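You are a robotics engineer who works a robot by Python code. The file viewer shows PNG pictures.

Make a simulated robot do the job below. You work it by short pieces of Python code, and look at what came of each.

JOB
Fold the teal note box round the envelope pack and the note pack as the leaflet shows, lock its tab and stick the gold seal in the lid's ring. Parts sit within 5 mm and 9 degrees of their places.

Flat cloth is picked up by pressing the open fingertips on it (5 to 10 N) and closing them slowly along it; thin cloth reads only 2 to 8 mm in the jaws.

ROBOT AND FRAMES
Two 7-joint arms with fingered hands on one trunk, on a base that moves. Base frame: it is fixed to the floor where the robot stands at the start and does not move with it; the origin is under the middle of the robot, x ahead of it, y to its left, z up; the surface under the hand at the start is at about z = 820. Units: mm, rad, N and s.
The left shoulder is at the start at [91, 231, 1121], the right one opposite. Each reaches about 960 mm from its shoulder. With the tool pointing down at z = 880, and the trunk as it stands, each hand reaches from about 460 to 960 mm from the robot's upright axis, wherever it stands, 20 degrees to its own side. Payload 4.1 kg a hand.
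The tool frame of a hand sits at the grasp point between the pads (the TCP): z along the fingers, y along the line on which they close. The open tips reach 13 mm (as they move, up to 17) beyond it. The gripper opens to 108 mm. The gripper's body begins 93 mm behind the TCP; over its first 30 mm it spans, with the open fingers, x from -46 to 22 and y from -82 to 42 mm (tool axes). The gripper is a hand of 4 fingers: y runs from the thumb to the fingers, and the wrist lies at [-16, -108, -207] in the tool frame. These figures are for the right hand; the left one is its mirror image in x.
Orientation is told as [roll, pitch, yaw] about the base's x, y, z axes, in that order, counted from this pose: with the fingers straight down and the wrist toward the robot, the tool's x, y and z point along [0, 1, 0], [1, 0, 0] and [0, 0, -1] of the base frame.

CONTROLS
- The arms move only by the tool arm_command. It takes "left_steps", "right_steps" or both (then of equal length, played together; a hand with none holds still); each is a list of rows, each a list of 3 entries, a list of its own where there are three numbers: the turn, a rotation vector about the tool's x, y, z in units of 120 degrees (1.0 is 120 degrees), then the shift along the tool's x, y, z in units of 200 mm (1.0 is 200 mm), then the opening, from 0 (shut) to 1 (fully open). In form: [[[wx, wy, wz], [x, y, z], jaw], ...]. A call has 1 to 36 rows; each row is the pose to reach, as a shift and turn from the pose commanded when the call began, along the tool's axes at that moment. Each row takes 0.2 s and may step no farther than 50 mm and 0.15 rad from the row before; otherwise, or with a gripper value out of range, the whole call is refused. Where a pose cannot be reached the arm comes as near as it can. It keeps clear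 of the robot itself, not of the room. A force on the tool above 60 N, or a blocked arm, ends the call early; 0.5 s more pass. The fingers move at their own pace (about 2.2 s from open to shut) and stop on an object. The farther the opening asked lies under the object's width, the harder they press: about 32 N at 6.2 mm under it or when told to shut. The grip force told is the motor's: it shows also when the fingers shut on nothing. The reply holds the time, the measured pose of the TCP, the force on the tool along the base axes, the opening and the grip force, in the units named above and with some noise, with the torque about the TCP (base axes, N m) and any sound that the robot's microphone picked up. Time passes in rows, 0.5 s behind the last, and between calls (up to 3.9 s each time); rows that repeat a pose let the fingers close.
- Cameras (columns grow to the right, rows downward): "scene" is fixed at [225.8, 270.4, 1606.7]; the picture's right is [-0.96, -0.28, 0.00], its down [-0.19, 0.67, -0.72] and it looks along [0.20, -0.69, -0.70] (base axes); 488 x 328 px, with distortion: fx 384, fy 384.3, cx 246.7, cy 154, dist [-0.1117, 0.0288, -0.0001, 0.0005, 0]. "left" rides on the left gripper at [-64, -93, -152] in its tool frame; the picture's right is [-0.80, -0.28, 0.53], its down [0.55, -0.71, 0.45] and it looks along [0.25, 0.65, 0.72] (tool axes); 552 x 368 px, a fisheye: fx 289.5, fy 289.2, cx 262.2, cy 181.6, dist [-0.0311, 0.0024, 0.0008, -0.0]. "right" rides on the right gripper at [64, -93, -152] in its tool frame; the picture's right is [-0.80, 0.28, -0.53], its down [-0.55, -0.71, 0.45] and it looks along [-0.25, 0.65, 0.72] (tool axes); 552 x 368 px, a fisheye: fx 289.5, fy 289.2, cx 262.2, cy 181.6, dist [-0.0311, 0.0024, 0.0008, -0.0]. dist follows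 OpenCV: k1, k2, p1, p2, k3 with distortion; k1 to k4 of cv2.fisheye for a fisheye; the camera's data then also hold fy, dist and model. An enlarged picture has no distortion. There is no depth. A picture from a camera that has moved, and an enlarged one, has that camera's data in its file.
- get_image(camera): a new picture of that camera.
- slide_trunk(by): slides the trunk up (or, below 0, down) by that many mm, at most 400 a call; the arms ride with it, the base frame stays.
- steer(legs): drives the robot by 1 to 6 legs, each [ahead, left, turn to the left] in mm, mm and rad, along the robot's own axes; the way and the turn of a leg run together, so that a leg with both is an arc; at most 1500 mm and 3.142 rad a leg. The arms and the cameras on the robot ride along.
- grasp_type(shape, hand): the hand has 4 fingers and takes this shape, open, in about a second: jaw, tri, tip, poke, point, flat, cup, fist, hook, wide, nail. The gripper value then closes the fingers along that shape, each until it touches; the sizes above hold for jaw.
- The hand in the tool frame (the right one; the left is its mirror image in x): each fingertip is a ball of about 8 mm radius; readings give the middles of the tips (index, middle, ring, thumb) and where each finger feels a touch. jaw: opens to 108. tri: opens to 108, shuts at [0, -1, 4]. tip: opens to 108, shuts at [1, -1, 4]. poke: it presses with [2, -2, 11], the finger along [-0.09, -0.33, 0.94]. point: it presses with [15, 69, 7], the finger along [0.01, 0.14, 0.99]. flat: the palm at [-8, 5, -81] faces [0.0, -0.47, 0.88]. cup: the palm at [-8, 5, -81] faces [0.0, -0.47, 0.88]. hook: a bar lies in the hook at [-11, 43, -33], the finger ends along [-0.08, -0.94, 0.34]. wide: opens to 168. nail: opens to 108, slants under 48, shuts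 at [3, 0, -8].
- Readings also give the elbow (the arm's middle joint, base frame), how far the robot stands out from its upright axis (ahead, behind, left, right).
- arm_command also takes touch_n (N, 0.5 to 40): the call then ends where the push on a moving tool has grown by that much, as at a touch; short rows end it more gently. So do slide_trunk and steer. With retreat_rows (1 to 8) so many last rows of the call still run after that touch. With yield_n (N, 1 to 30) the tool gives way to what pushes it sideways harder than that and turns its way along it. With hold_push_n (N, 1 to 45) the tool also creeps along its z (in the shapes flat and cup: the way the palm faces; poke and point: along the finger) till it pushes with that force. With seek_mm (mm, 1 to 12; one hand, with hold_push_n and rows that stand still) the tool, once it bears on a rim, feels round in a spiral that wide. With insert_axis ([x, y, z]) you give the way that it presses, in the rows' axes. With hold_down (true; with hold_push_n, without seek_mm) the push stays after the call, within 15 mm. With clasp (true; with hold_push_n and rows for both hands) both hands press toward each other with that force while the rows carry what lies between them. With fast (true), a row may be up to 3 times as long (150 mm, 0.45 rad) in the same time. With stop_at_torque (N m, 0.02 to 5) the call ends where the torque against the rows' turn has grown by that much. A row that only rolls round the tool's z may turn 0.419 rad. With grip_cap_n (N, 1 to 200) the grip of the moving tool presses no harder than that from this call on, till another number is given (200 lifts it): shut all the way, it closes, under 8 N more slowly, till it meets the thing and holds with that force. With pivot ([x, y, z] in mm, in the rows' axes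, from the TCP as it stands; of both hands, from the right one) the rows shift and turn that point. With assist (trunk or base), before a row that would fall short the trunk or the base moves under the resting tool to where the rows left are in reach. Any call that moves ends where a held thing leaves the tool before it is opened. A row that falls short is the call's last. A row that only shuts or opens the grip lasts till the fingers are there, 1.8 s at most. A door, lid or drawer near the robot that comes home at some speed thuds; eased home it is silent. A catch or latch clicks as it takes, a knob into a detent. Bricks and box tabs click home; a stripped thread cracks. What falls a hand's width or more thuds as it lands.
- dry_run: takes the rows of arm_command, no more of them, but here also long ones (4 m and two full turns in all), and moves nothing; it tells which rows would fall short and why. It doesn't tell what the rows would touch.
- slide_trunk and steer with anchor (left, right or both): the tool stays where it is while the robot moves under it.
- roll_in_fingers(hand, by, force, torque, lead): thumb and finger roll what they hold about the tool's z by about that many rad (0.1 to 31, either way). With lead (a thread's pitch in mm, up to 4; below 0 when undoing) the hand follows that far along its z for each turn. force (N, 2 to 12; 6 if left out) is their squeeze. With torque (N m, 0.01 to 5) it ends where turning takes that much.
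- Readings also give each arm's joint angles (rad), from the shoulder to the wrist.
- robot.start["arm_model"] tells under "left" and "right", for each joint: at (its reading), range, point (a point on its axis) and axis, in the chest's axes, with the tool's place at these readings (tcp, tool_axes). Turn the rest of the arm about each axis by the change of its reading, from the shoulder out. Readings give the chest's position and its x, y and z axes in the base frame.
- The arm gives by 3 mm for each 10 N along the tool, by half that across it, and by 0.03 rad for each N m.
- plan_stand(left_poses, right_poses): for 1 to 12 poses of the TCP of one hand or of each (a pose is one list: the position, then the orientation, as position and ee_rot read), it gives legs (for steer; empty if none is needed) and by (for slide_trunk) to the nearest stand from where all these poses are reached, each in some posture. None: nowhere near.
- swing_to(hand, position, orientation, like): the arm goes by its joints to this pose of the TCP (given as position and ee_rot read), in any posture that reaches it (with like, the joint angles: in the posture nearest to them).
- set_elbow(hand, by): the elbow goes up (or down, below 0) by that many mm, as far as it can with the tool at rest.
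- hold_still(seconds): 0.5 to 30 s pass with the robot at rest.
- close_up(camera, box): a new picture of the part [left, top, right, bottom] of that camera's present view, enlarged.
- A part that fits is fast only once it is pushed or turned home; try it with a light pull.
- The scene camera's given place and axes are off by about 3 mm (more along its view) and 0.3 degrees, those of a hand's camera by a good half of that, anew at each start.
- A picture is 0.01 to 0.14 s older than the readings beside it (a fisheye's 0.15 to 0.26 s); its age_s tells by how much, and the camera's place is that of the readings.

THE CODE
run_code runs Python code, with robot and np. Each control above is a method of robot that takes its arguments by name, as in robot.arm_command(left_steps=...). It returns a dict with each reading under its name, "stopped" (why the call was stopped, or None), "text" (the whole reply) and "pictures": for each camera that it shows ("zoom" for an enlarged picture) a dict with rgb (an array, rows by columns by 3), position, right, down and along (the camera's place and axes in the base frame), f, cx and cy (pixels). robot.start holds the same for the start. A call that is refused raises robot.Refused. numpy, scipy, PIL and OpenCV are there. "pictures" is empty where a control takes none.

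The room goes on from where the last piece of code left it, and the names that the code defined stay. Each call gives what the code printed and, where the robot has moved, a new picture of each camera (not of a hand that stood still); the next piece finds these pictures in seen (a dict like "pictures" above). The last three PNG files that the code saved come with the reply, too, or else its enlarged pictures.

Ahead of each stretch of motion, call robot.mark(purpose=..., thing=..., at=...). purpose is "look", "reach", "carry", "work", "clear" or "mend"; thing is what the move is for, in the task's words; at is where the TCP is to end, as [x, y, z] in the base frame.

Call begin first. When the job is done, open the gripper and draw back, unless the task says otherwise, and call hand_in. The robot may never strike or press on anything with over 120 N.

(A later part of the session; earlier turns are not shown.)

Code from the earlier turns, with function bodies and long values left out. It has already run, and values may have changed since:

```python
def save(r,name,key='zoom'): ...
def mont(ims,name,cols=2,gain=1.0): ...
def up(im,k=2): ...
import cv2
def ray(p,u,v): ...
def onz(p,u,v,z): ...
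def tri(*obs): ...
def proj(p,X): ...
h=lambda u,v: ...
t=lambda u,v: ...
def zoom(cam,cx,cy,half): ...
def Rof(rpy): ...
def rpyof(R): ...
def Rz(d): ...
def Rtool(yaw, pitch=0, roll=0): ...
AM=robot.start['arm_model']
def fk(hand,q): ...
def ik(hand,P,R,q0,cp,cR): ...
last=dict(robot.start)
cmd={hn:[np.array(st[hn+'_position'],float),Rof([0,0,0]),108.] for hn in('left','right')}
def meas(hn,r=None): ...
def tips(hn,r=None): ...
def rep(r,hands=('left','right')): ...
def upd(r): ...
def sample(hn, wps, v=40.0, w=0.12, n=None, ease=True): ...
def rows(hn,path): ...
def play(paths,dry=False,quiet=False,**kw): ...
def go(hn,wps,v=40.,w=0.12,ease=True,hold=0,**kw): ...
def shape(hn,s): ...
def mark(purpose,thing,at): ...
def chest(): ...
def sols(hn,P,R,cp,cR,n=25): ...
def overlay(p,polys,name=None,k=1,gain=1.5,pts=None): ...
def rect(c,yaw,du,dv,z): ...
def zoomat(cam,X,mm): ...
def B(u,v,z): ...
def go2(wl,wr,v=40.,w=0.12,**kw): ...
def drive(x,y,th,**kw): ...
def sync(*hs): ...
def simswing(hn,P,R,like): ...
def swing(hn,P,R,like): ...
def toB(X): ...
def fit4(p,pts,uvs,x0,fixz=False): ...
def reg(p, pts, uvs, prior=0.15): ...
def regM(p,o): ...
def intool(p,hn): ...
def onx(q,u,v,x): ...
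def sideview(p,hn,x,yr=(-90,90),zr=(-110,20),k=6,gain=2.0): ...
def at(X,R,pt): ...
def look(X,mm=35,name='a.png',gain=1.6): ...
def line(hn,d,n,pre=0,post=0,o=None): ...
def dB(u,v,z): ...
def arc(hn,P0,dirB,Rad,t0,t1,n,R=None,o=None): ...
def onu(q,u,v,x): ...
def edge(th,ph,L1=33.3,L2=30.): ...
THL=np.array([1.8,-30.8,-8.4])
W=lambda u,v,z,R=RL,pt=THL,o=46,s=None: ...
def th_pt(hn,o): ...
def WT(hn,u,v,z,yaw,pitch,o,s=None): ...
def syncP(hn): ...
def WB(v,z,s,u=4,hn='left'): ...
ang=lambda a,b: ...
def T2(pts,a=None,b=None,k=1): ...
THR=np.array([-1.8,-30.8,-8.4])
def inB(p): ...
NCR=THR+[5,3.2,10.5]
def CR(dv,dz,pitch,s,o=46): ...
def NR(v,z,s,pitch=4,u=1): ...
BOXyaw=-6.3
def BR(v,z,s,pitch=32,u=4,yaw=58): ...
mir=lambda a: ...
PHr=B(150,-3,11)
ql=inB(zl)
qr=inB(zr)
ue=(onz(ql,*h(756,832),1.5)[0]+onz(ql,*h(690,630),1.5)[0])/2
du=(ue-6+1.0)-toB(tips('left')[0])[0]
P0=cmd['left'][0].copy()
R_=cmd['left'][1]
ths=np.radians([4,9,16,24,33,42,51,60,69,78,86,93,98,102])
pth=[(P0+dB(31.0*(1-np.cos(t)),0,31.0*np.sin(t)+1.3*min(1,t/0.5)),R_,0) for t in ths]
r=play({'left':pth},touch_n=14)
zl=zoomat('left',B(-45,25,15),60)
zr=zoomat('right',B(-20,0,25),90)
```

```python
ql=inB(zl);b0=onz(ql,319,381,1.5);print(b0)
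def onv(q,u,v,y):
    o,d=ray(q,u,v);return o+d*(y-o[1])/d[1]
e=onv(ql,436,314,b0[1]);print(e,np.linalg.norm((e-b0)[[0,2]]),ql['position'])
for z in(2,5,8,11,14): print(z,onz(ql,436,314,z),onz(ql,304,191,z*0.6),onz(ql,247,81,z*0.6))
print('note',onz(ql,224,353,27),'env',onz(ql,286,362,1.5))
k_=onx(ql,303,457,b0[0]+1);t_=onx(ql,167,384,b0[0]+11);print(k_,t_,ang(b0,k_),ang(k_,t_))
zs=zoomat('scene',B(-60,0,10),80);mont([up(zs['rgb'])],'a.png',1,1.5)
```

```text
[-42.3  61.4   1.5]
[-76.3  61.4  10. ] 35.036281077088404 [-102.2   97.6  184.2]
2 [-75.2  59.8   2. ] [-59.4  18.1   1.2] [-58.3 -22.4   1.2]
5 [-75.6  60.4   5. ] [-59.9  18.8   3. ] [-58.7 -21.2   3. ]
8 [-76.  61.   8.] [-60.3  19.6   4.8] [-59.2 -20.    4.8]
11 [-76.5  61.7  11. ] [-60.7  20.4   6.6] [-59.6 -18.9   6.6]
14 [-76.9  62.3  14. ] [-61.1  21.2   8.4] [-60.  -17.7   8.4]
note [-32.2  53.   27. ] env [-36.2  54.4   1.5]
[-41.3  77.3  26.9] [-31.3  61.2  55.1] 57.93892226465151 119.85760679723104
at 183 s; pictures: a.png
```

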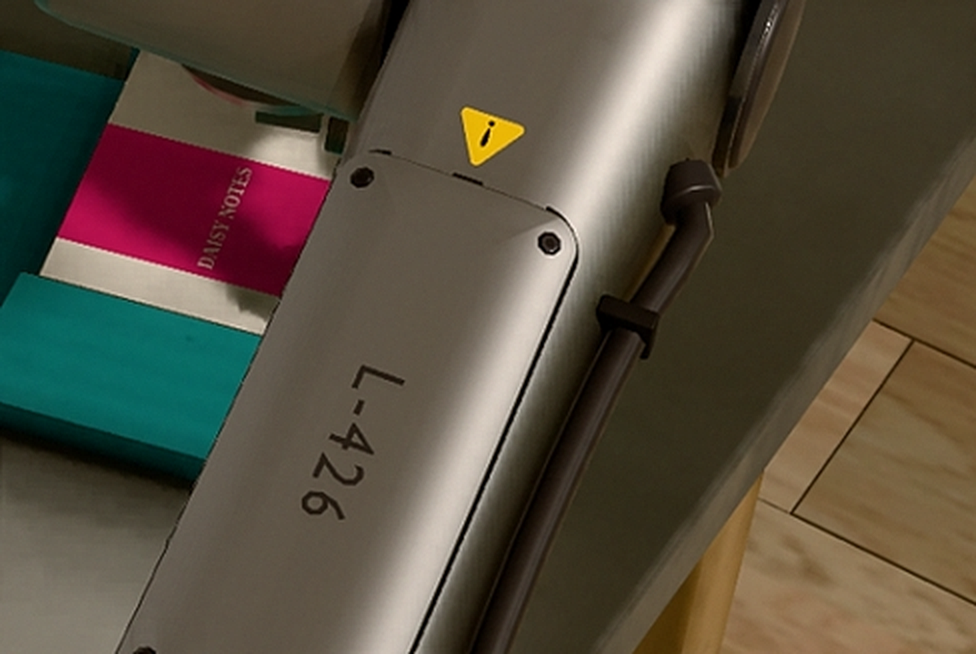

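```python
syncP('left')
TC=np.array([-3.3,0.4,-7.9])
def FL(u,z,s,v=2): return (at(B(u,v,z),R_,TC),R_,0,s)
mark('mend','front wall of the teal note box',FL(-82,9.5,1)[0])
r=go('left',[FL(-55,46,7),FL(-88,36,10),FL(-92,14,8),FL(-88,9.8,3)],quiet=True)
r=go('left',[FL(-79,9.8,1.5)],ease=False,touch_n=2)
print([toB(t_) for t_ in tips('left')])
zl=zoomat('left',B(-65,25,10),55);mont([zl['rgb']],'b.png',1,1.8)
```

```text
t 188.0 stopped stopped in row 6 (left hand): the force on the tool changed by as much as was asked; the commanded pose now lies on the row's line, as far along as the tool got
left [236.4, -451.4, 823.6] rot [ -0.1  -0.3 -96.5] F [0.0, 0.3, 1.0] T [0.0, 0.0, 0.0] open 0.0 grip 10.0
   tips [[-3.0, 5.8, -7.4], [8.9, -2.1, -62.8], [26.8, -5.3, -70.5], [-2.9, -4.8, -8.9]] cmd-meas [0. 0. 0.]
  > right_still pressing with: 10
  > left joints allow a turn about the tool's z of: [1.222, -1.396]
  > stopped in row 6 (left hand): the force on the tool changed by as much as was asked; the commanded pose now lies on the row's line, as far along as the tool got
[array([-82.3,  -5.5,  11. ]), array([-70.3,   2.6,  66.4]), array([-52.3,   5.8,  74. ]), array([-82.2,   5.1,  12.5])]
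at 188 s; pictures: scene, left, b.png
```

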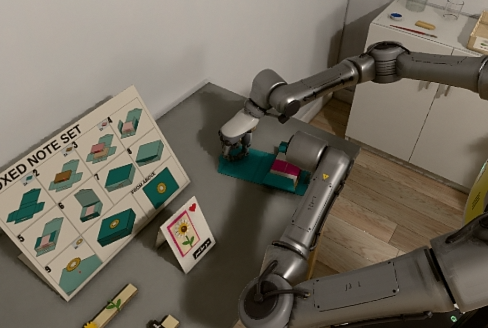

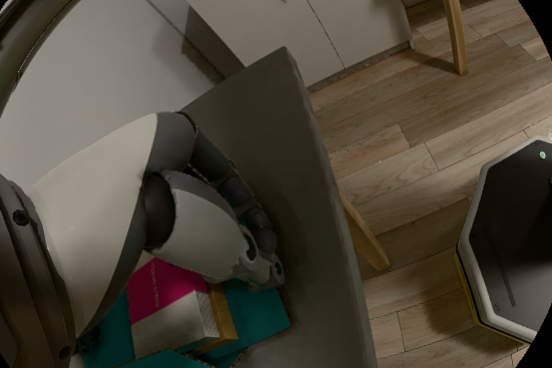

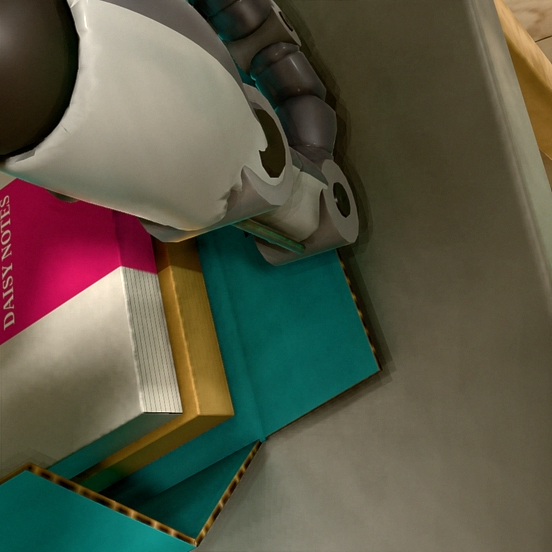

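```python
from PIL import Image
P={}
for c in ['scene','left','right']:
    P[c]=robot.get_image(camera=c)['pictures'][c]
    Image.fromarray(P[c]['rgb']).resize((P[c]['rgb'].shape[1]*2,P[c]['rgb'].shape[0]*2),Image.LANCZOS).save(c+'_.png')
```

```text
at 188 s; pictures: scene_.png, left_.png, right_.png
```

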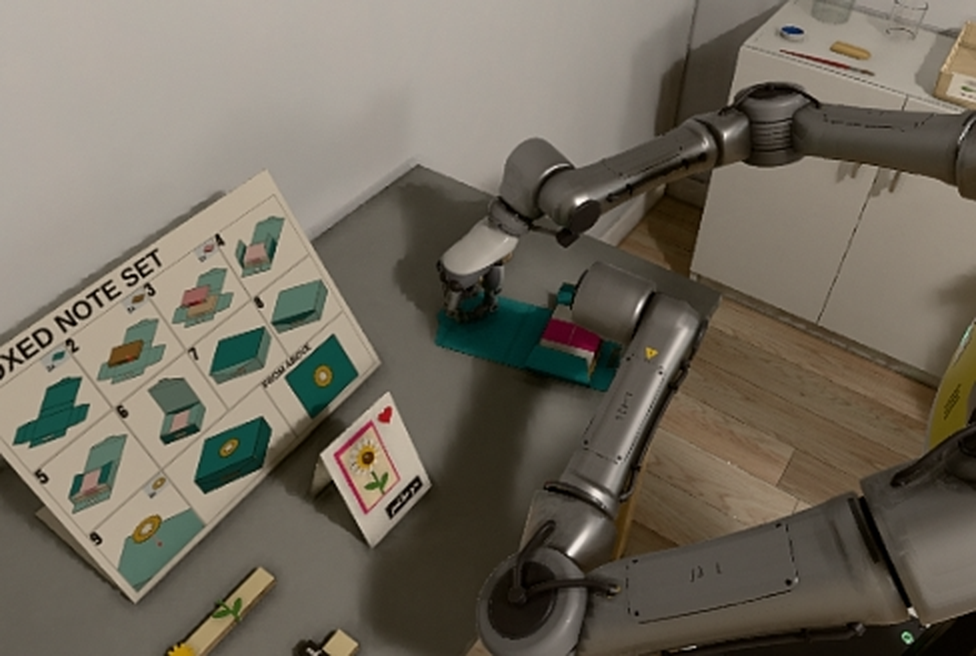

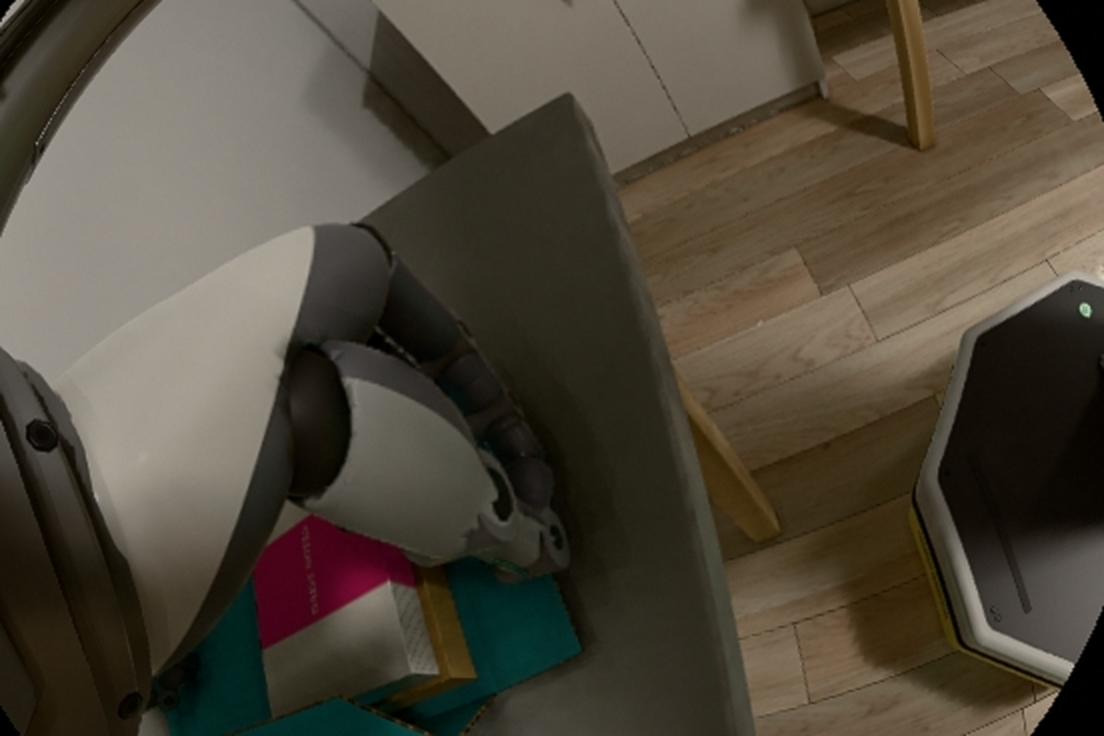

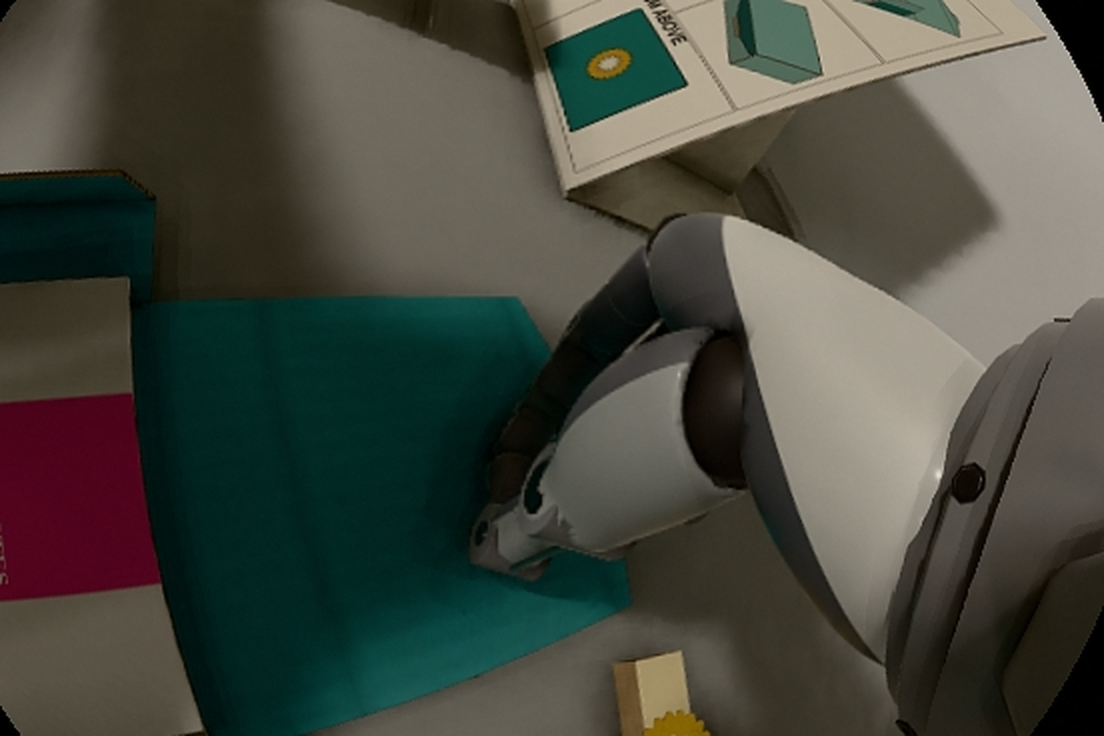

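```python
print([toB(t) for t in tips('left')])
print(TC, THL, THR, NCR)
z=zoomat('left',B(-70,10,8),55)
Image.fromarray(np.clip(z['rgb']*1.7,0,255).astype(np.uint8)).save('a.png')
print(toB(cmd['left'][0]+R_@TC), FL(-81,11,2))
```

```text
[array([-82.3,  -5.5,  11. ]), array([-70.3,   2.6,  66.4]), array([-52.3,   5.8,  74. ]), array([-82.2,   5.1,  12.5])]
[-3.3  0.4 -7.9] [  1.8 -30.8  -8.4] [ -1.8 -30.8  -8.4] [  3.2 -27.6   2.1]
[-82.6  -0.2  11.5] (array([ 238.2, -449.4,  823.1]), array([[ 1. , -0.1,  0. ],
       [-0.1, -1. , -0. ],
       [ 0. ,  0. , -1. ]]), 0, 2)
at 188 s; pictures: a.png
```

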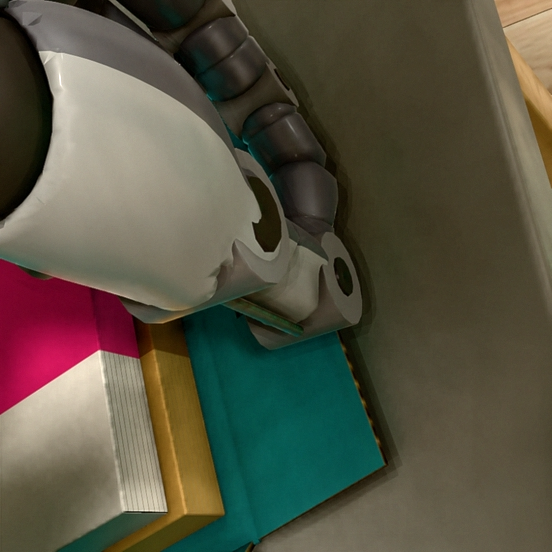

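```python
wps=[FL(-81,11,1.5,0),FL(-78.3,15.5,2.5,0),FL(-72.5,22,4,0),FL(-66,27,5,0)]
mark('work','front wall',wps[-1][0])
r=go('left',wps)
print([toB(t) for t in tips('left')])
z=zoomat('left',B(-60,20,15),55)
Image.fromarray(np.clip(z['rgb']*1.7,0,255).astype(np.uint8)).save('a.png')
```

```text
t 190.1 stopped None
left [249.7, -452.8, 839.4] rot [ -0.1  -0.4 -96.7] F [-6.7, 0.9, 2.4] T [0.0, -0.02, 0.03] open 0.0 grip 10.3
   tips [[-3.0, 5.7, -7.9], [8.9, -2.1, -62.8], [26.8, -5.3, -70.5], [-2.9, -4.8, -8.9]] cmd-meas [ 3.2 -0.2 -0.3]
  > right_still pressing with: 10
  > left joints allow a turn about the tool's z of: [1.222, -1.396]
[array([-68.9,  -5.4,  27.3]), array([-56.9,   2.8,  82.2]), array([-39. ,   5.9,  89.8]), array([-68.8,   5.1,  28.3])]
at 190 s; pictures: scene, left, a.png
```

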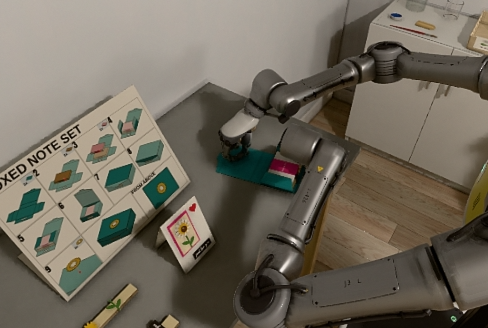

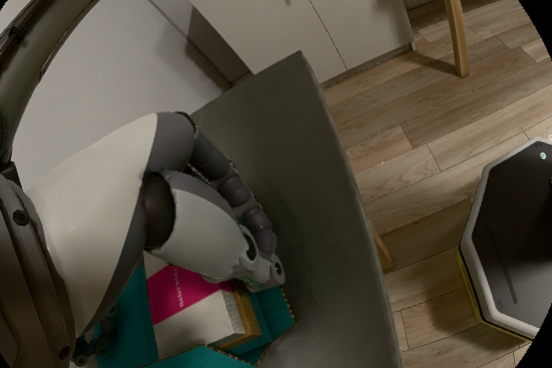

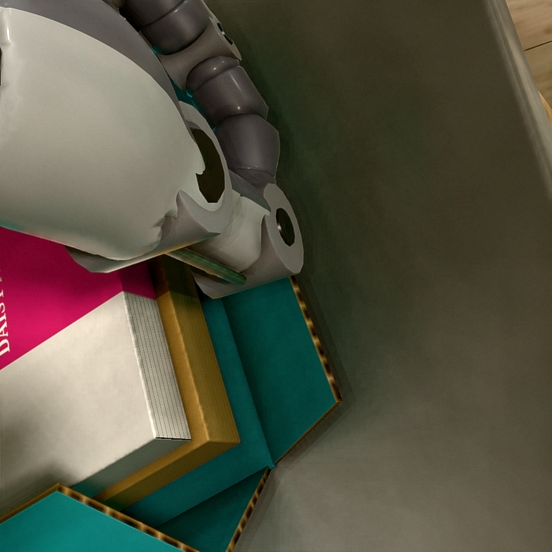

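```python
q=inB(z)
hc=onz(q,272,467,1.5);print('hinge corner',hc)
print('edge corner',onv(q,340,400,hc[1]),onv(q,340,400,62.2+1))
print('edge',onv(q,293,280,12))
```

```text
hinge corner [-36.9  60.2   1.5]
edge corner [-67.4  60.2  25.3] [-72.6  63.2  37.6]
edge [-40.5  12.  -35.1]
at 190 s; pictures: none, as the robot has not moved
```

```python
p0=inB(P['left']);p1=inB(seen['left'])
print(p0['position'],p1['position'])
def rectify(p,u0,u1,v0,v1,z,s=5):
    us=np.arange(u0,u1,1/s);vs=np.arange(v1,v0,-1/s)
    U,V=np.meshgrid(us,vs);X=np.stack([U.ravel(),V.ravel(),np.full(U.size,z)],1)
    uv=proj(p,X).reshape(U.shape+(2,)).astype(np.float32)
    im=cv2.remap(p['rgb'],uv[...,0],uv[...,1],cv2.INTER_CUBIC)
    im=np.clip(im*1.7,0,255).astype(np.uint8).copy()
    for u in range(int(np.ceil(u0/10))*10,int(u1),10):
        x=int((u-u0)*s);cv2.line(im,(x,0),(x,8),(255,255,0),1);cv2.putText(im,str(u),(x-8,20),0,0.35,(255,255,0),1)
    for v in range(int(np.ceil(v0/10))*10,int(v1),10):
        y=int((v1-v)*s);cv2.line(im,(0,y),(8,y),(255,255,0),1);cv2.putText(im,str(v),(10,y+4),0,0.35,(255,255,0),1)
    for u in range(int(np.ceil(u0/10))*10,int(u1),10):
        for v in range(int(np.ceil(v0/10))*10,int(v1),10):
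            cv2.circle(im,(int((u-u0)*s),int((v1-v)*s)),1,(255,255,0),-1)
    return im
mont([rectify(p0,-90,10,0,90,1.5),rectify(p1,-90,10,0,90,1.5)],'a.png',2)
```

```text
[-143.1   94.6  155.5] [-129.9   95.4  172.8]
at 190 s; pictures: a.png
```

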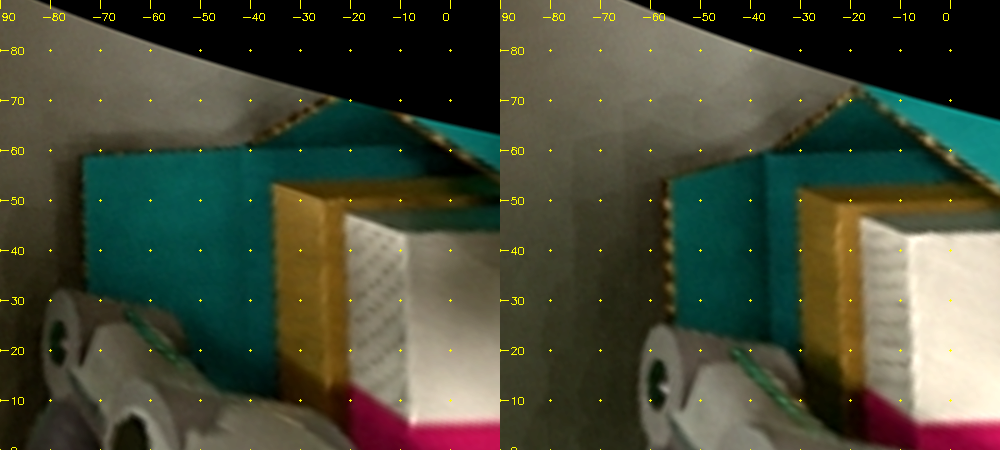

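```python
r0=inB(P['right']);R1=robot.get_image(camera='right')['pictures']['right'];r1=inB(R1)
print(r0['position'],r1['position'])
mont([rectify(r0,20,220,-90,90,1.5,4),rectify(r1,20,220,-90,90,1.5,4)],'a.png',2)
print(last['right_position'],last['right_ft_force'])
```

```text
[ 42.3 -32.1 152.1] [ 42.1 -31.8 152.2]
[467.9, -478.9, 821.9] [3.2, 0.1, 11.1]
at 190 s; pictures: a.png
```

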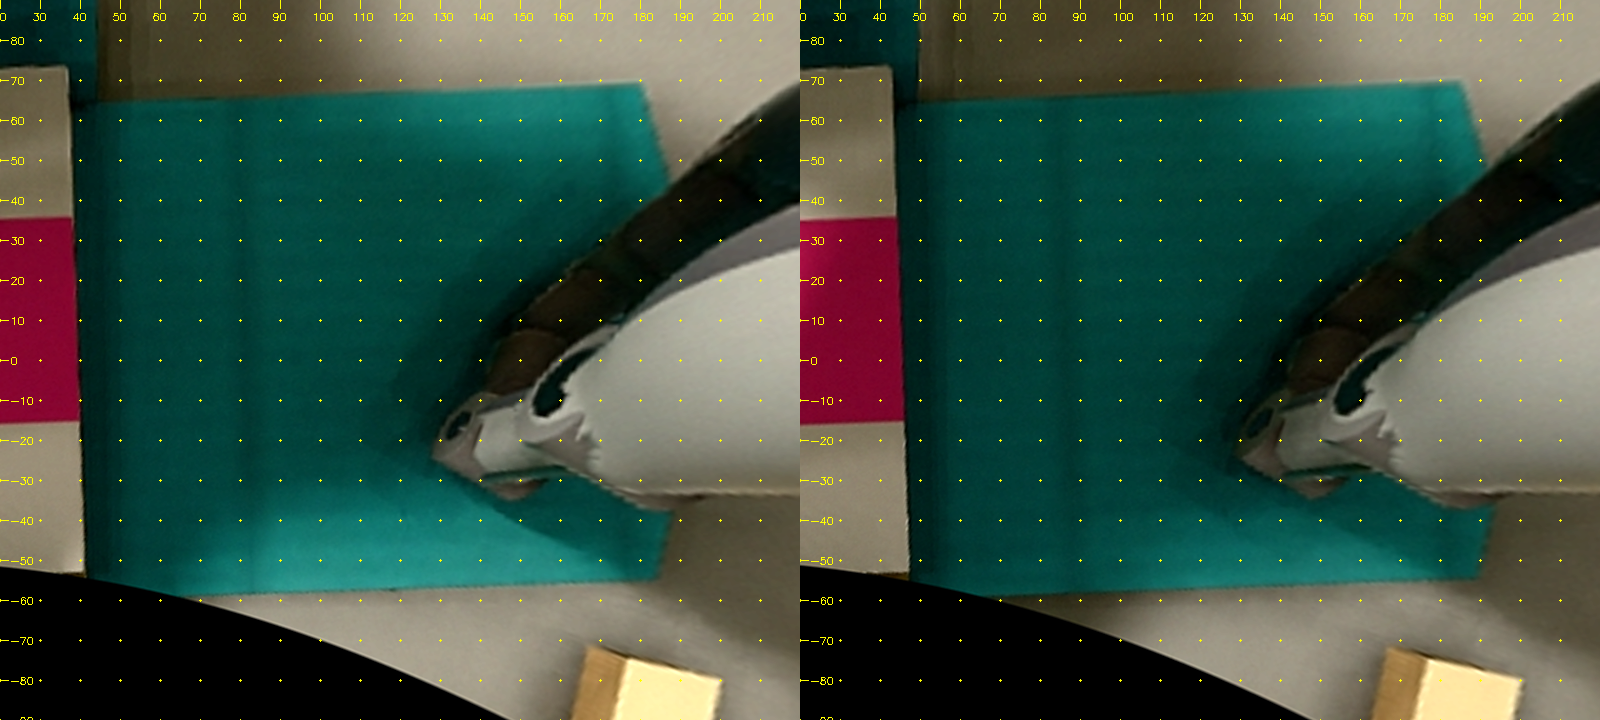

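```python
def arcF(th,r=31.2): 
    t=np.radians(th);return (-36.8-r*np.cos(t)-3.8,1.5+r*np.sin(t)+7.9)
wps=[FL(*arcF(t,r),s,0) for t,r,s in[(45,31.2,4),(58,31,5),(72,31,5),(85,31,5),(96,31,4)]]
mark('work','front wall',wps[-1][0])
r=go('left',wps)
print([toB(t) for t in tips('left')])
z=zoomat('left',B(-40,30,20),55)
Image.fromarray(np.clip(z['rgb']*1.7,0,255).astype(np.uint8)).save('a.png')
```

```text
t 192.4 stopped None
left [281.9, -455.1, 850.0] rot [ -0.1  -0.3 -96.5] F [-0.9, -0.4, 0.4] T [0.02, 0.01, 0.01] open 0.0 grip 10.6
   tips [[-1.9, 6.5, -6.4], [8.9, -2.1, -62.8], [26.8, -5.3, -70.5], [-2.9, -4.8, -8.9]] cmd-meas [-0.5 -1.1  2.3]
  > right_still pressing with: 10
  > left joints allow a turn about the tool's z of: [1.222, -1.571]
[array([-35.6,  -4.9,  36.4]), array([-24.7,   3.9,  92.8]), array([ -6.8,   7.1, 100.4]), array([-36.5,   6.4,  38.9])]
at 193 s; pictures: scene, left, a.png
```

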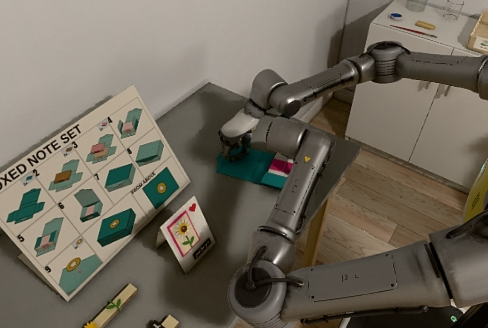

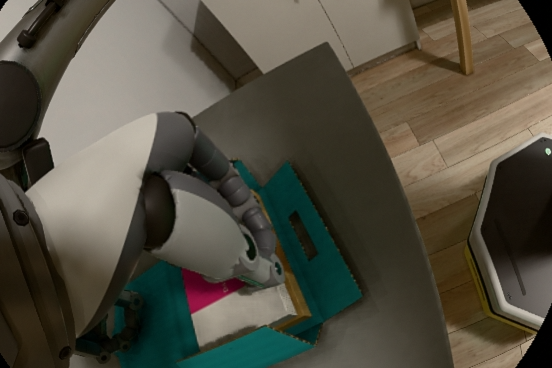

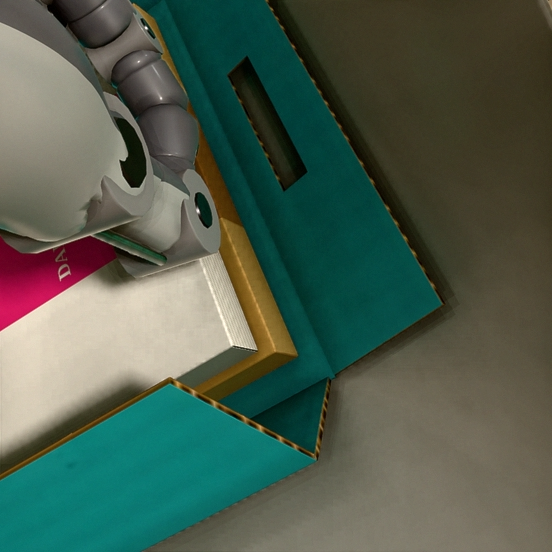

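```python
L=robot.get_image(camera='left')['pictures']['left'];p2=inB(L)
z=zoomat('left',B(-35,10,15),85);q=inB(z)
Image.fromarray(up(np.clip(z['rgb']*1.7,0,255).astype(np.uint8),2)).save('a.png')
mont([rectify(p2,-90,10,-80,90,1.5),rectify(p2,-90,10,-80,90,27)],'b.png',2)
print(last['left_position'],cmd['left'][0])
```

```text
[281.9, -455.1, 850.0] [ 281.4 -456.2  852.3]
at 194 s; pictures: a.png, b.png
```

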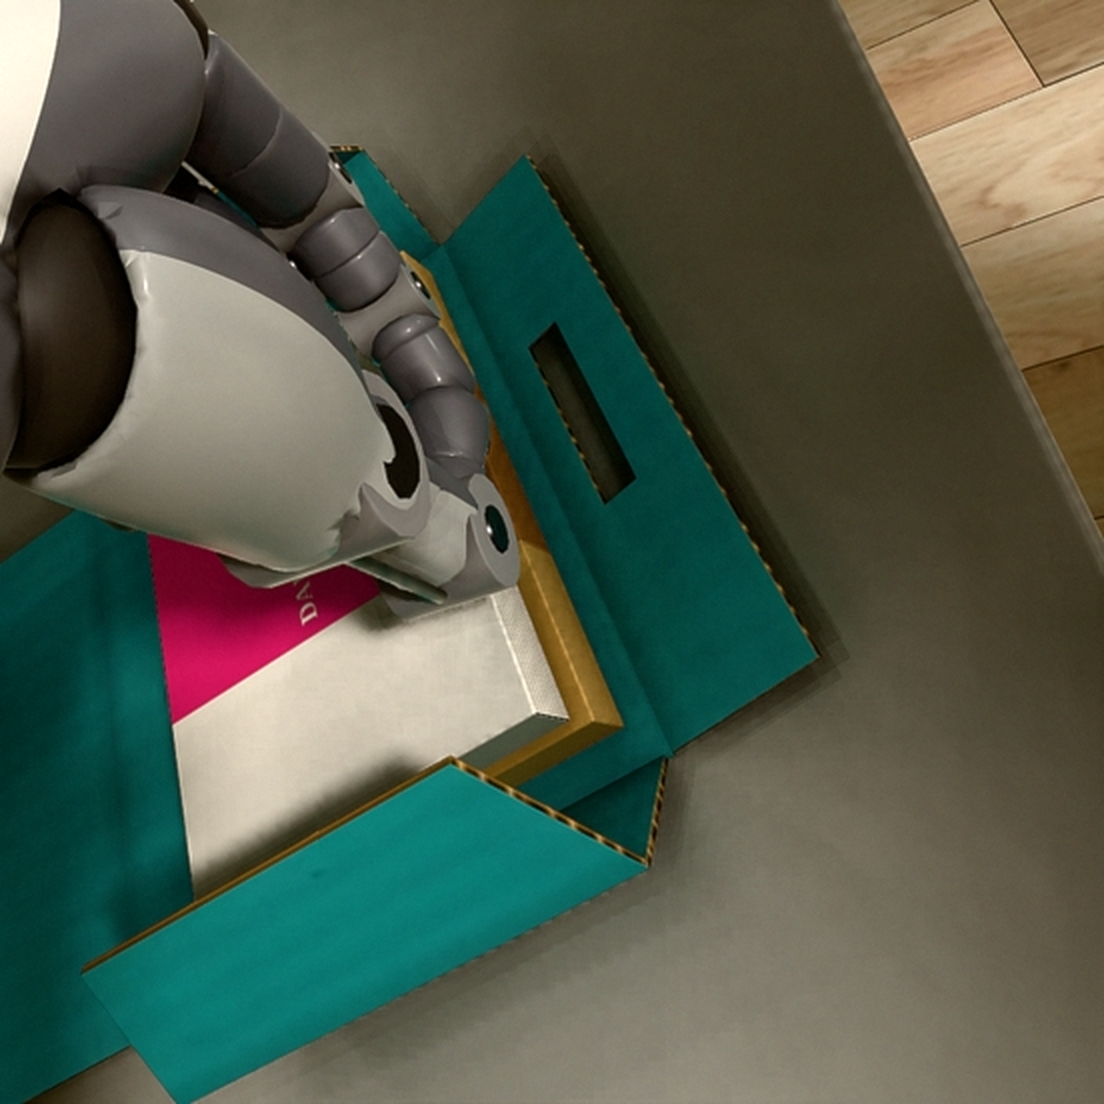

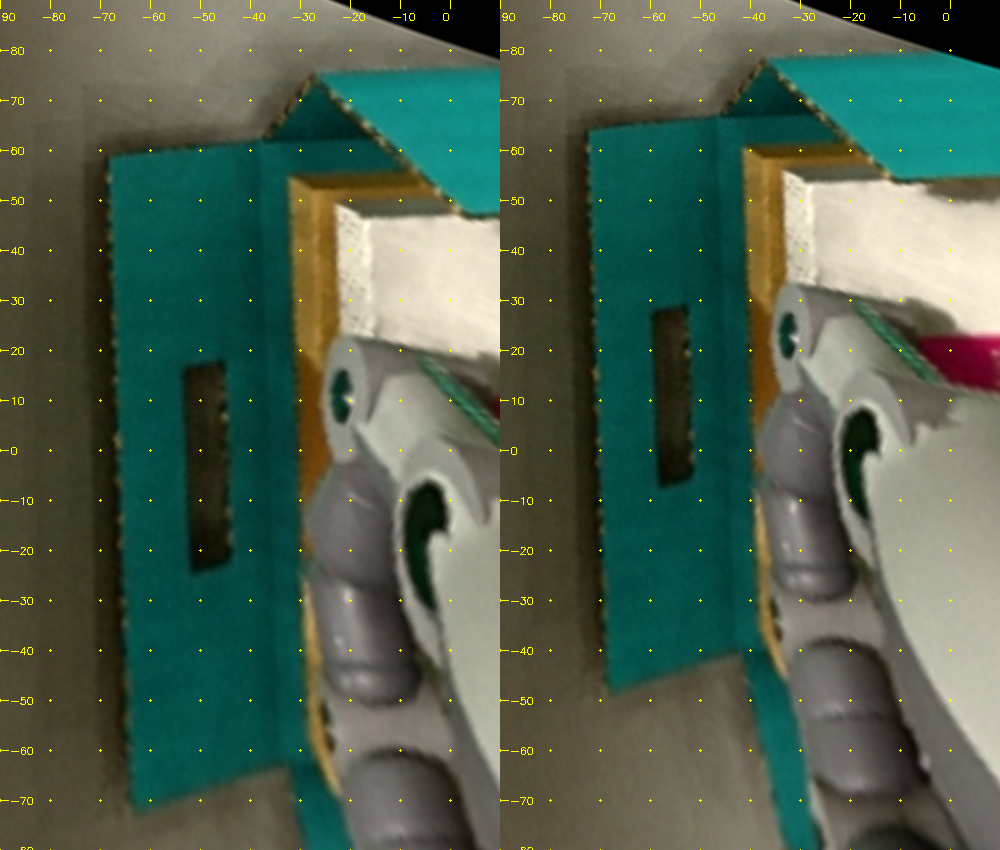

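```python
from scipy.optimize import least_squares
hl=onz(q,*h(670,755),1.5);hr=onz(q,*h(442,245),1.5);print(hl,hr,np.linalg.norm(hl-hr))
ax=(hl-hr)/np.linalg.norm(hl-hr);nn=np.array([-ax[1],ax[0],0])
print('yaw',np.degrees(np.arctan2(-ax[0],ax[1])))
for H,uv in((hl,h(818,655)),(hr,h(530,155))):
    f=lambda x:(proj(q,H+x[1]*(nn*np.cos(x[0])+np.array([0,0,np.sin(x[0])])))[0]-uv)
    s=least_squares(f,[0.4,33]);print(np.degrees(s.x[0]),s.x[1],s.fun)
    f=lambda x:(proj(q,H+33.7*(nn*np.cos(x[0])+np.array([0,0,np.sin(x[0])])))[0]-uv)
    s=least_squares(f,[0.4]);print('  ',np.degrees(s.x[0]),s.fun)
print('env corner',onz(q,*h(622,727),1.5),'note top corner',onz(q,*h(537,714),27), 'note bottom',onz(q,*h(568,719),13))
```

```text
[-38.3  62.5   1.5] [-34.1 -61.8   1.5] 124.35966857260706
yaw 1.9234229290466582
20.24247525419722 34.37279419295727 [0. 0.]
   18.624309776987634 [0. 1.]
13.550278138235205 33.07001875022025 [ 0. -0.]
   13.943033464693368 [ 0.6 -1.1]
env corner [-32.   55.3   1.5] note top corner [-28.7  54.   27. ] note bottom [-27.6  53.1  13. ]
at 194 s; pictures: none, as the robot has not moved
```

```python
am=robot.start['arm_model']['left']
print([ (j['range']) for j in am['joints']] if 'joints' in am else am.keys())
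PL=np.array([-15,69,7.])-8*np.array([-.01,.14,.99])
print(PL)
cp,cR=chest()
for yaw,pitch,roll in[(-90,0,30),(-75,0,30),(-60,0,30),(-60,0,35),(-45,0,35),(-45,10,30),(-90,-10,30)]:
    R=Rtool(BOXyaw+yaw,pitch,roll);d=Rz(-BOXyaw)@R@np.array([-.01,.14,.99])
    out=[]
    for X in(B(-85,30,9),B(-42,30,26)):
        res=ik('left',at(X,R,PL),R,np.array(last['left_joint angles']),cp,cR);out.append(res)
    print(yaw,pitch,roll,d,np.degrees(np.arctan2(d[0],-d[2])),out)
```

```text
dict_keys(['at', 'range', 'point', 'axis', 'slides', 'tcp', 'tool_axes'])
[-14.9  67.9  -0.9]
-90 0 30 [ 0.5 -0.1 -0.9] 29.421274434392235 [(array([ 0.5,  0.8, -1.1,  2.5,  0.3, -1.2,  0. ]), np.float64(0.0009375433007228309), np.float64(1.0369409578938789e-05), array([[ -99.1, -146.9, 1161.2],
       [ -67. ,  -80.6, 1163.7],
       [   4.6,  -21.9, 1095.8],
       [ 183.7,   88.1,  926.6],
       [ 178.6,  -21.8,  933.4],
       [ 177.9, -237.8, 1023. ],
       [ 196. , -273.1,  985. ]])), (array([ 0.6,  0.8, -1. ,  2.4,  0.4, -1.2, -0. ]), np.float64(0.0007196226248080455), np.float64(8.352145727881145e-06), array([[ -99.1, -146.9, 1161.2],
       [ -65.6,  -81.4, 1164.6],
       [  12. ,  -22.8, 1103.5],
       [ 207.1,   86.5,  952.6],
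       [ 210. ,  -23.6,  958.6],
       [ 220.6, -242.5, 1040. ],
       [ 238.8, -277.9, 1002. ]]))]
-75 0 30 [ 0.5 -0.  -0.9] 30.402775687542107 [(array([ 0.5,  0.6, -1.1,  2.5,  0.1, -1.5,  0.2]), np.float64(0.00447031590900237), np.float64(1.018994612562763e-05), array([[ -99.1, -146.9, 1161.2],
       [ -67.9,  -80.2, 1163.2],
       [  -1.6,  -33. , 1082.2],
       [ 161.6,   48.3,  883.2],
       [ 147.3,  -59.6,  901.1],
       [ 132.3, -258.6, 1023. ],
       [ 159. , -288. ,  985. ]])), (array([ 0.6,  0.7, -1.1,  2.4,  0.2, -1.4,  0.2]), np.float64(0.0010182613719210015), np.float64(1.1298321081371266e-05), array([[ -99.1, -146.9, 1161.2],
       [ -65.8,  -81.3, 1164.5],
       [  11.2,  -31.9, 1095. ],
       [ 201.3,   54.5,  924.1],
       [ 191.1,  -54.7,  935.6],
       [ 175.1, -263.3, 1040. ],
       [ 201.8, -292.7, 1002. ]]))]
-60 0 30 [ 0.5  0.1 -0.9] 29.66480493180279 [(array([ 0.6,  0.5, -1.3,  2.5, -0.1, -1.8,  0.5]), np.float64(0.0015488992213872443), np.float64(1.4546489216681296e-05), array([[ -99.1, -146.9, 1161.2],
       [ -66.3,  -81. , 1164.1],
       [   6.8,  -46.6, 1082.5],
       [ 180.1,    3.7,  881.9],
       [ 147.3, -100.4,  897.8],
       [  93.7, -290.4, 1023. ],
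       [ 127.1, -312. ,  985. ]])), (array([ 0.6,  0.6, -1.2,  2.4,  0. , -1.7,  0.5]), np.float64(0.001296190286300224), np.float64(1.310908210665069e-05), array([[ -99.1, -146.9, 1161.2],
       [ -65.2,  -81.6, 1165. ],
       [  14.4,  -45.6, 1090.4],
       [ 205.8,    8.6,  908.1],
       [ 181.1,  -98. ,  922.7],
       [ 136.4, -295.1, 1040. ],
       [ 169.9, -316.7, 1002. ]]))]
-60 0 35 [ 0.6  0.2 -0.8] 34.182919415667875 [(array([ 0.6,  0.5, -1.4,  2.5, -0.2, -1.8,  0.5]), np.float64(0.0016327377738310368), np.float64(1.4919249530666917e-05), array([[ -99.1, -146.9, 1161.2],
       [ -66.1,  -81.1, 1164.3],
       [   7.9,  -49.8, 1082.2],
       [ 181.2,   -6.3,  880.1],
       [ 143.4, -109.2,  892.7],
       [  78.5, -297.1, 1015.6],
       [ 114.9, -317.4,  979.7]])), (array([ 0.6,  0.6, -1.3,  2.4, -0.1, -1.8,  0.5]), np.float64(0.0013844142763478984), np.float64(1.3708016849435306e-05), array([[ -99.1, -146.9, 1161.2],
       [ -65. ,  -81.7, 1165.1],
       [  15.3,  -48.4, 1090. ],
       [ 206.4,   -0.7,  905.6],
       [ 177. , -106.4,  917.1],
       [ 121.2, -301.8, 1032.6],
       [ 157.6, -322.1,  996.7]]))]
-45 0 35 [ 0.5  0.3 -0.8] 31.206046516010293 [(array([ 0.4,  0.2, -1.2,  2.3, -0.5, -2. ,  0.3]), np.float64(0.003201563369081895), np.float64(2.1052207694926657e-05), array([[ -99.1, -146.9, 1161.2],
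       [ -70. ,  -79.2, 1162.2],
       [ -25.4,  -69.9, 1056.8],
       [  79.4,  -79.6,  808.4],
       [  62.9, -182.4,  844.8],
       [  51.7, -341.6, 1015.6],
       [  92. , -351.8,  979.7]])), (array([ 1.1,  0.6, -1.6,  2.4,  0.2, -2. ,  1.1]), np.float64(0.004861283986160254), np.float64(4.063416519176487e-05), array([[ -99.1, -146.9, 1161.2],
       [ -59.9,  -85.4, 1171.6],
       [  45.7,  -72.3, 1128.6],
       [ 289.9,  -69.8, 1013.8],
       [ 229.3, -159.6,  992.8],
       [  94.5, -346.3, 1032.7],
       [ 134.8, -356.5,  996.7]]))]
-45 10 30 [ 0.5  0.1 -0.8] 33.560253789294705 [(array([ 0.4,  0.4, -1.4,  2.4, -0.5, -1.8,  0.6]), np.float64(0.0017520863471770663), np.float64(1.580990928777868e-05), array([[ -99.1, -146.9, 1161.2],
       [ -68.4,  -79.9, 1162.9],
       [  -8.8,  -52.7, 1068.6],
       [ 128.9,  -19.3,  839. ],
       [  96.2, -123.6,  853.8],
       [  45.3, -307. ,  989.5],
       [  86.9, -323.9,  957.8]])), (array([ 0.5,  0.5, -1.3,  2.4, -0.3, -1.8,  0.6]), np.float64(0.0015581379227137843), np.float64(1.5110106934291526e-05), array([[ -99.1, -146.9, 1161.2],
       [ -67.1,  -80.6, 1163.7],
       [   0.5,  -52.6, 1075.1],
       [ 159.8,  -17.8,  860.2],
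       [ 133.6, -124. ,  874.9],
       [  88. , -311.7, 1006.5],
       [ 129.7, -328.7,  974.8]]))]
-90 -10 30 [ 0.5  0.  -0.9] 29.105725445704802 [(array([ 0.7,  0.8, -1.2,  2.5,  0.4, -1.4,  0.1]), np.float64(0.0008760302264087892), np.float64(9.415603873403773e-06), array([[ -99.1, -146.9, 1161.2],
       [ -63.9,  -82.4, 1166.1],
       [  22.2,  -34.3, 1107.2],
       [ 232.8,   49.1,  960.5],
       [ 211.8,  -59. ,  966.7],
       [ 173.9, -273.9, 1050.6],
       [ 192.8, -302.2, 1007.4]])), (array([ 0.8,  0.8, -1.1,  2.4,  0.5, -1.4,  0. ]), np.float64(0.000637096789702401), np.float64(7.270873867890279e-06), array([[ -99.1, -146.9, 1161.2],
       [ -63. ,  -83. , 1167. ],
       [  27.1,  -34.1, 1115.2],
       [ 248.8,   51.4,  987.3],
       [ 238.1,  -58.3,  992.5],
       [ 216.6, -278.6, 1067.6],
       [ 235.6, -306.9, 1024.4]]))]
at 194 s; pictures: none, as the robot has not moved
```

```python
print(np.array(AM['left']['range']))
RP=Rtool(BOXyaw-90,-10,28)
def PT(u,v,z,R,s=None,pt=None):
    return (at(B(u,v,z),R,PL if pt is None else pt),R,108.)+((s,) if s else ())
Rm_=Rtool(BOXyaw-90,-5,14)
w1=[(at(B(-50,10,60),R_,TC),R_,0,15),(PT(-95,25,50,Rm_)[0],Rm_,0,25)]
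print(toB(w1[1][0]))
go('left',w1+[PT(-92,28,30,RP),PT(-82,28,9,RP),PT(-42,28,26,RP)],dry=True)
```

```text
[[-1.2  3. ]
 [-0.4  2.6]
 [-2.6  2.6]
 [ 0.   2.5]
 [-2.9  2.9]
 [-2.   2. ]
 [-3.   3. ]]
[-80.3  92.4  58.6]
every row is in reach
left fingertips at the last pose, as now bent (base frame): [[290.0, -369.0, 865.0], [276.0, -369.0, 921.0], [288.0, -370.0, 937.0], [292.0, -358.0, 869.0]]
at 194 s; pictures: scene
```

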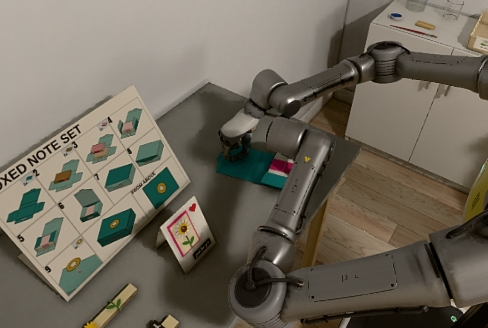

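```python
syncP('left')
w1=[(at(B(-48,8,55),R_,TC),R_,0,12),(PT(-100,2,42,RP)[0],RP,0,25)]
mark('mend','front wall',w1[-1][0])
r=go('left',w1)
r=shape('left','point');rep(r,('left',))
print([toB(t) for t in tips('left')])
```

```text
t 195.5 stopped None
left [237.1, -380.8, 880.8] rot [ 28.1   9.6 -96.4] F [-0.5, 0.7, -0.9] T [0.01, -0.04, -0.05] open 0.0 grip 10.7
   tips [[-3.8, 6.5, -6.6], [8.9, -2.1, -62.8], [26.8, -5.3, -70.5], [-2.9, -4.8, -8.9]] cmd-meas [-0.3 -2.7 -0.9]
  > right_still pressing with: 10
  > left joints allow a turn about the tool's z of: [4.363, -2.094]
t 197.1 stopped None
left [237.1, -381.1, 880.8] rot [ 28.    9.8 -96.4] F [0.2, 0.3, 0.3] T [0.01, 0.0, 0.0] open 0.0 grip 0.0
   tips [[-15.3, 71.5, -1.5], [10.7, -8.1, -54.6], [26.3, -10.6, -65.0], [-10.8, 37.1, -29.1]] cmd-meas [-0.3 -2.4 -0.9]
  > right_still pressing with: 10
[array([-100.7,    0.7,   42.9]), array([-102.5,   69.1,  114.6]), array([-93.6,  68.7, 131.3]), array([-109.6,   30.1,   74.8])]
at 197 s; pictures: scene, left
```

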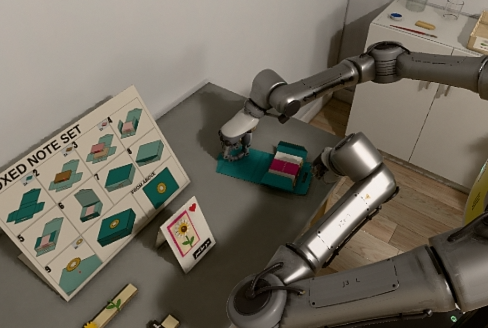

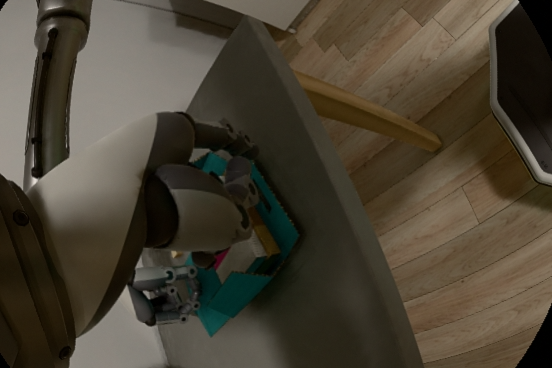

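```python
S1=zoomat('scene',B(10,0,20),85);Image.fromarray(up(np.clip(S1['rgb']*1.7,0,255).astype(np.uint8),2)).save('a.png')
S2=zoomat('scene',B(140,0,0),85);Image.fromarray(up(np.clip(S2['rgb']*1.7,0,255).astype(np.uint8),2)).save('b.png')
L1=zoomat('left',B(-45,10,20),85);Image.fromarray(up(np.clip(L1['rgb']*1.7,0,255).astype(np.uint8),2)).save('c.png')
```

```text
at 197 s; pictures: a.png, b.png, c.png
```

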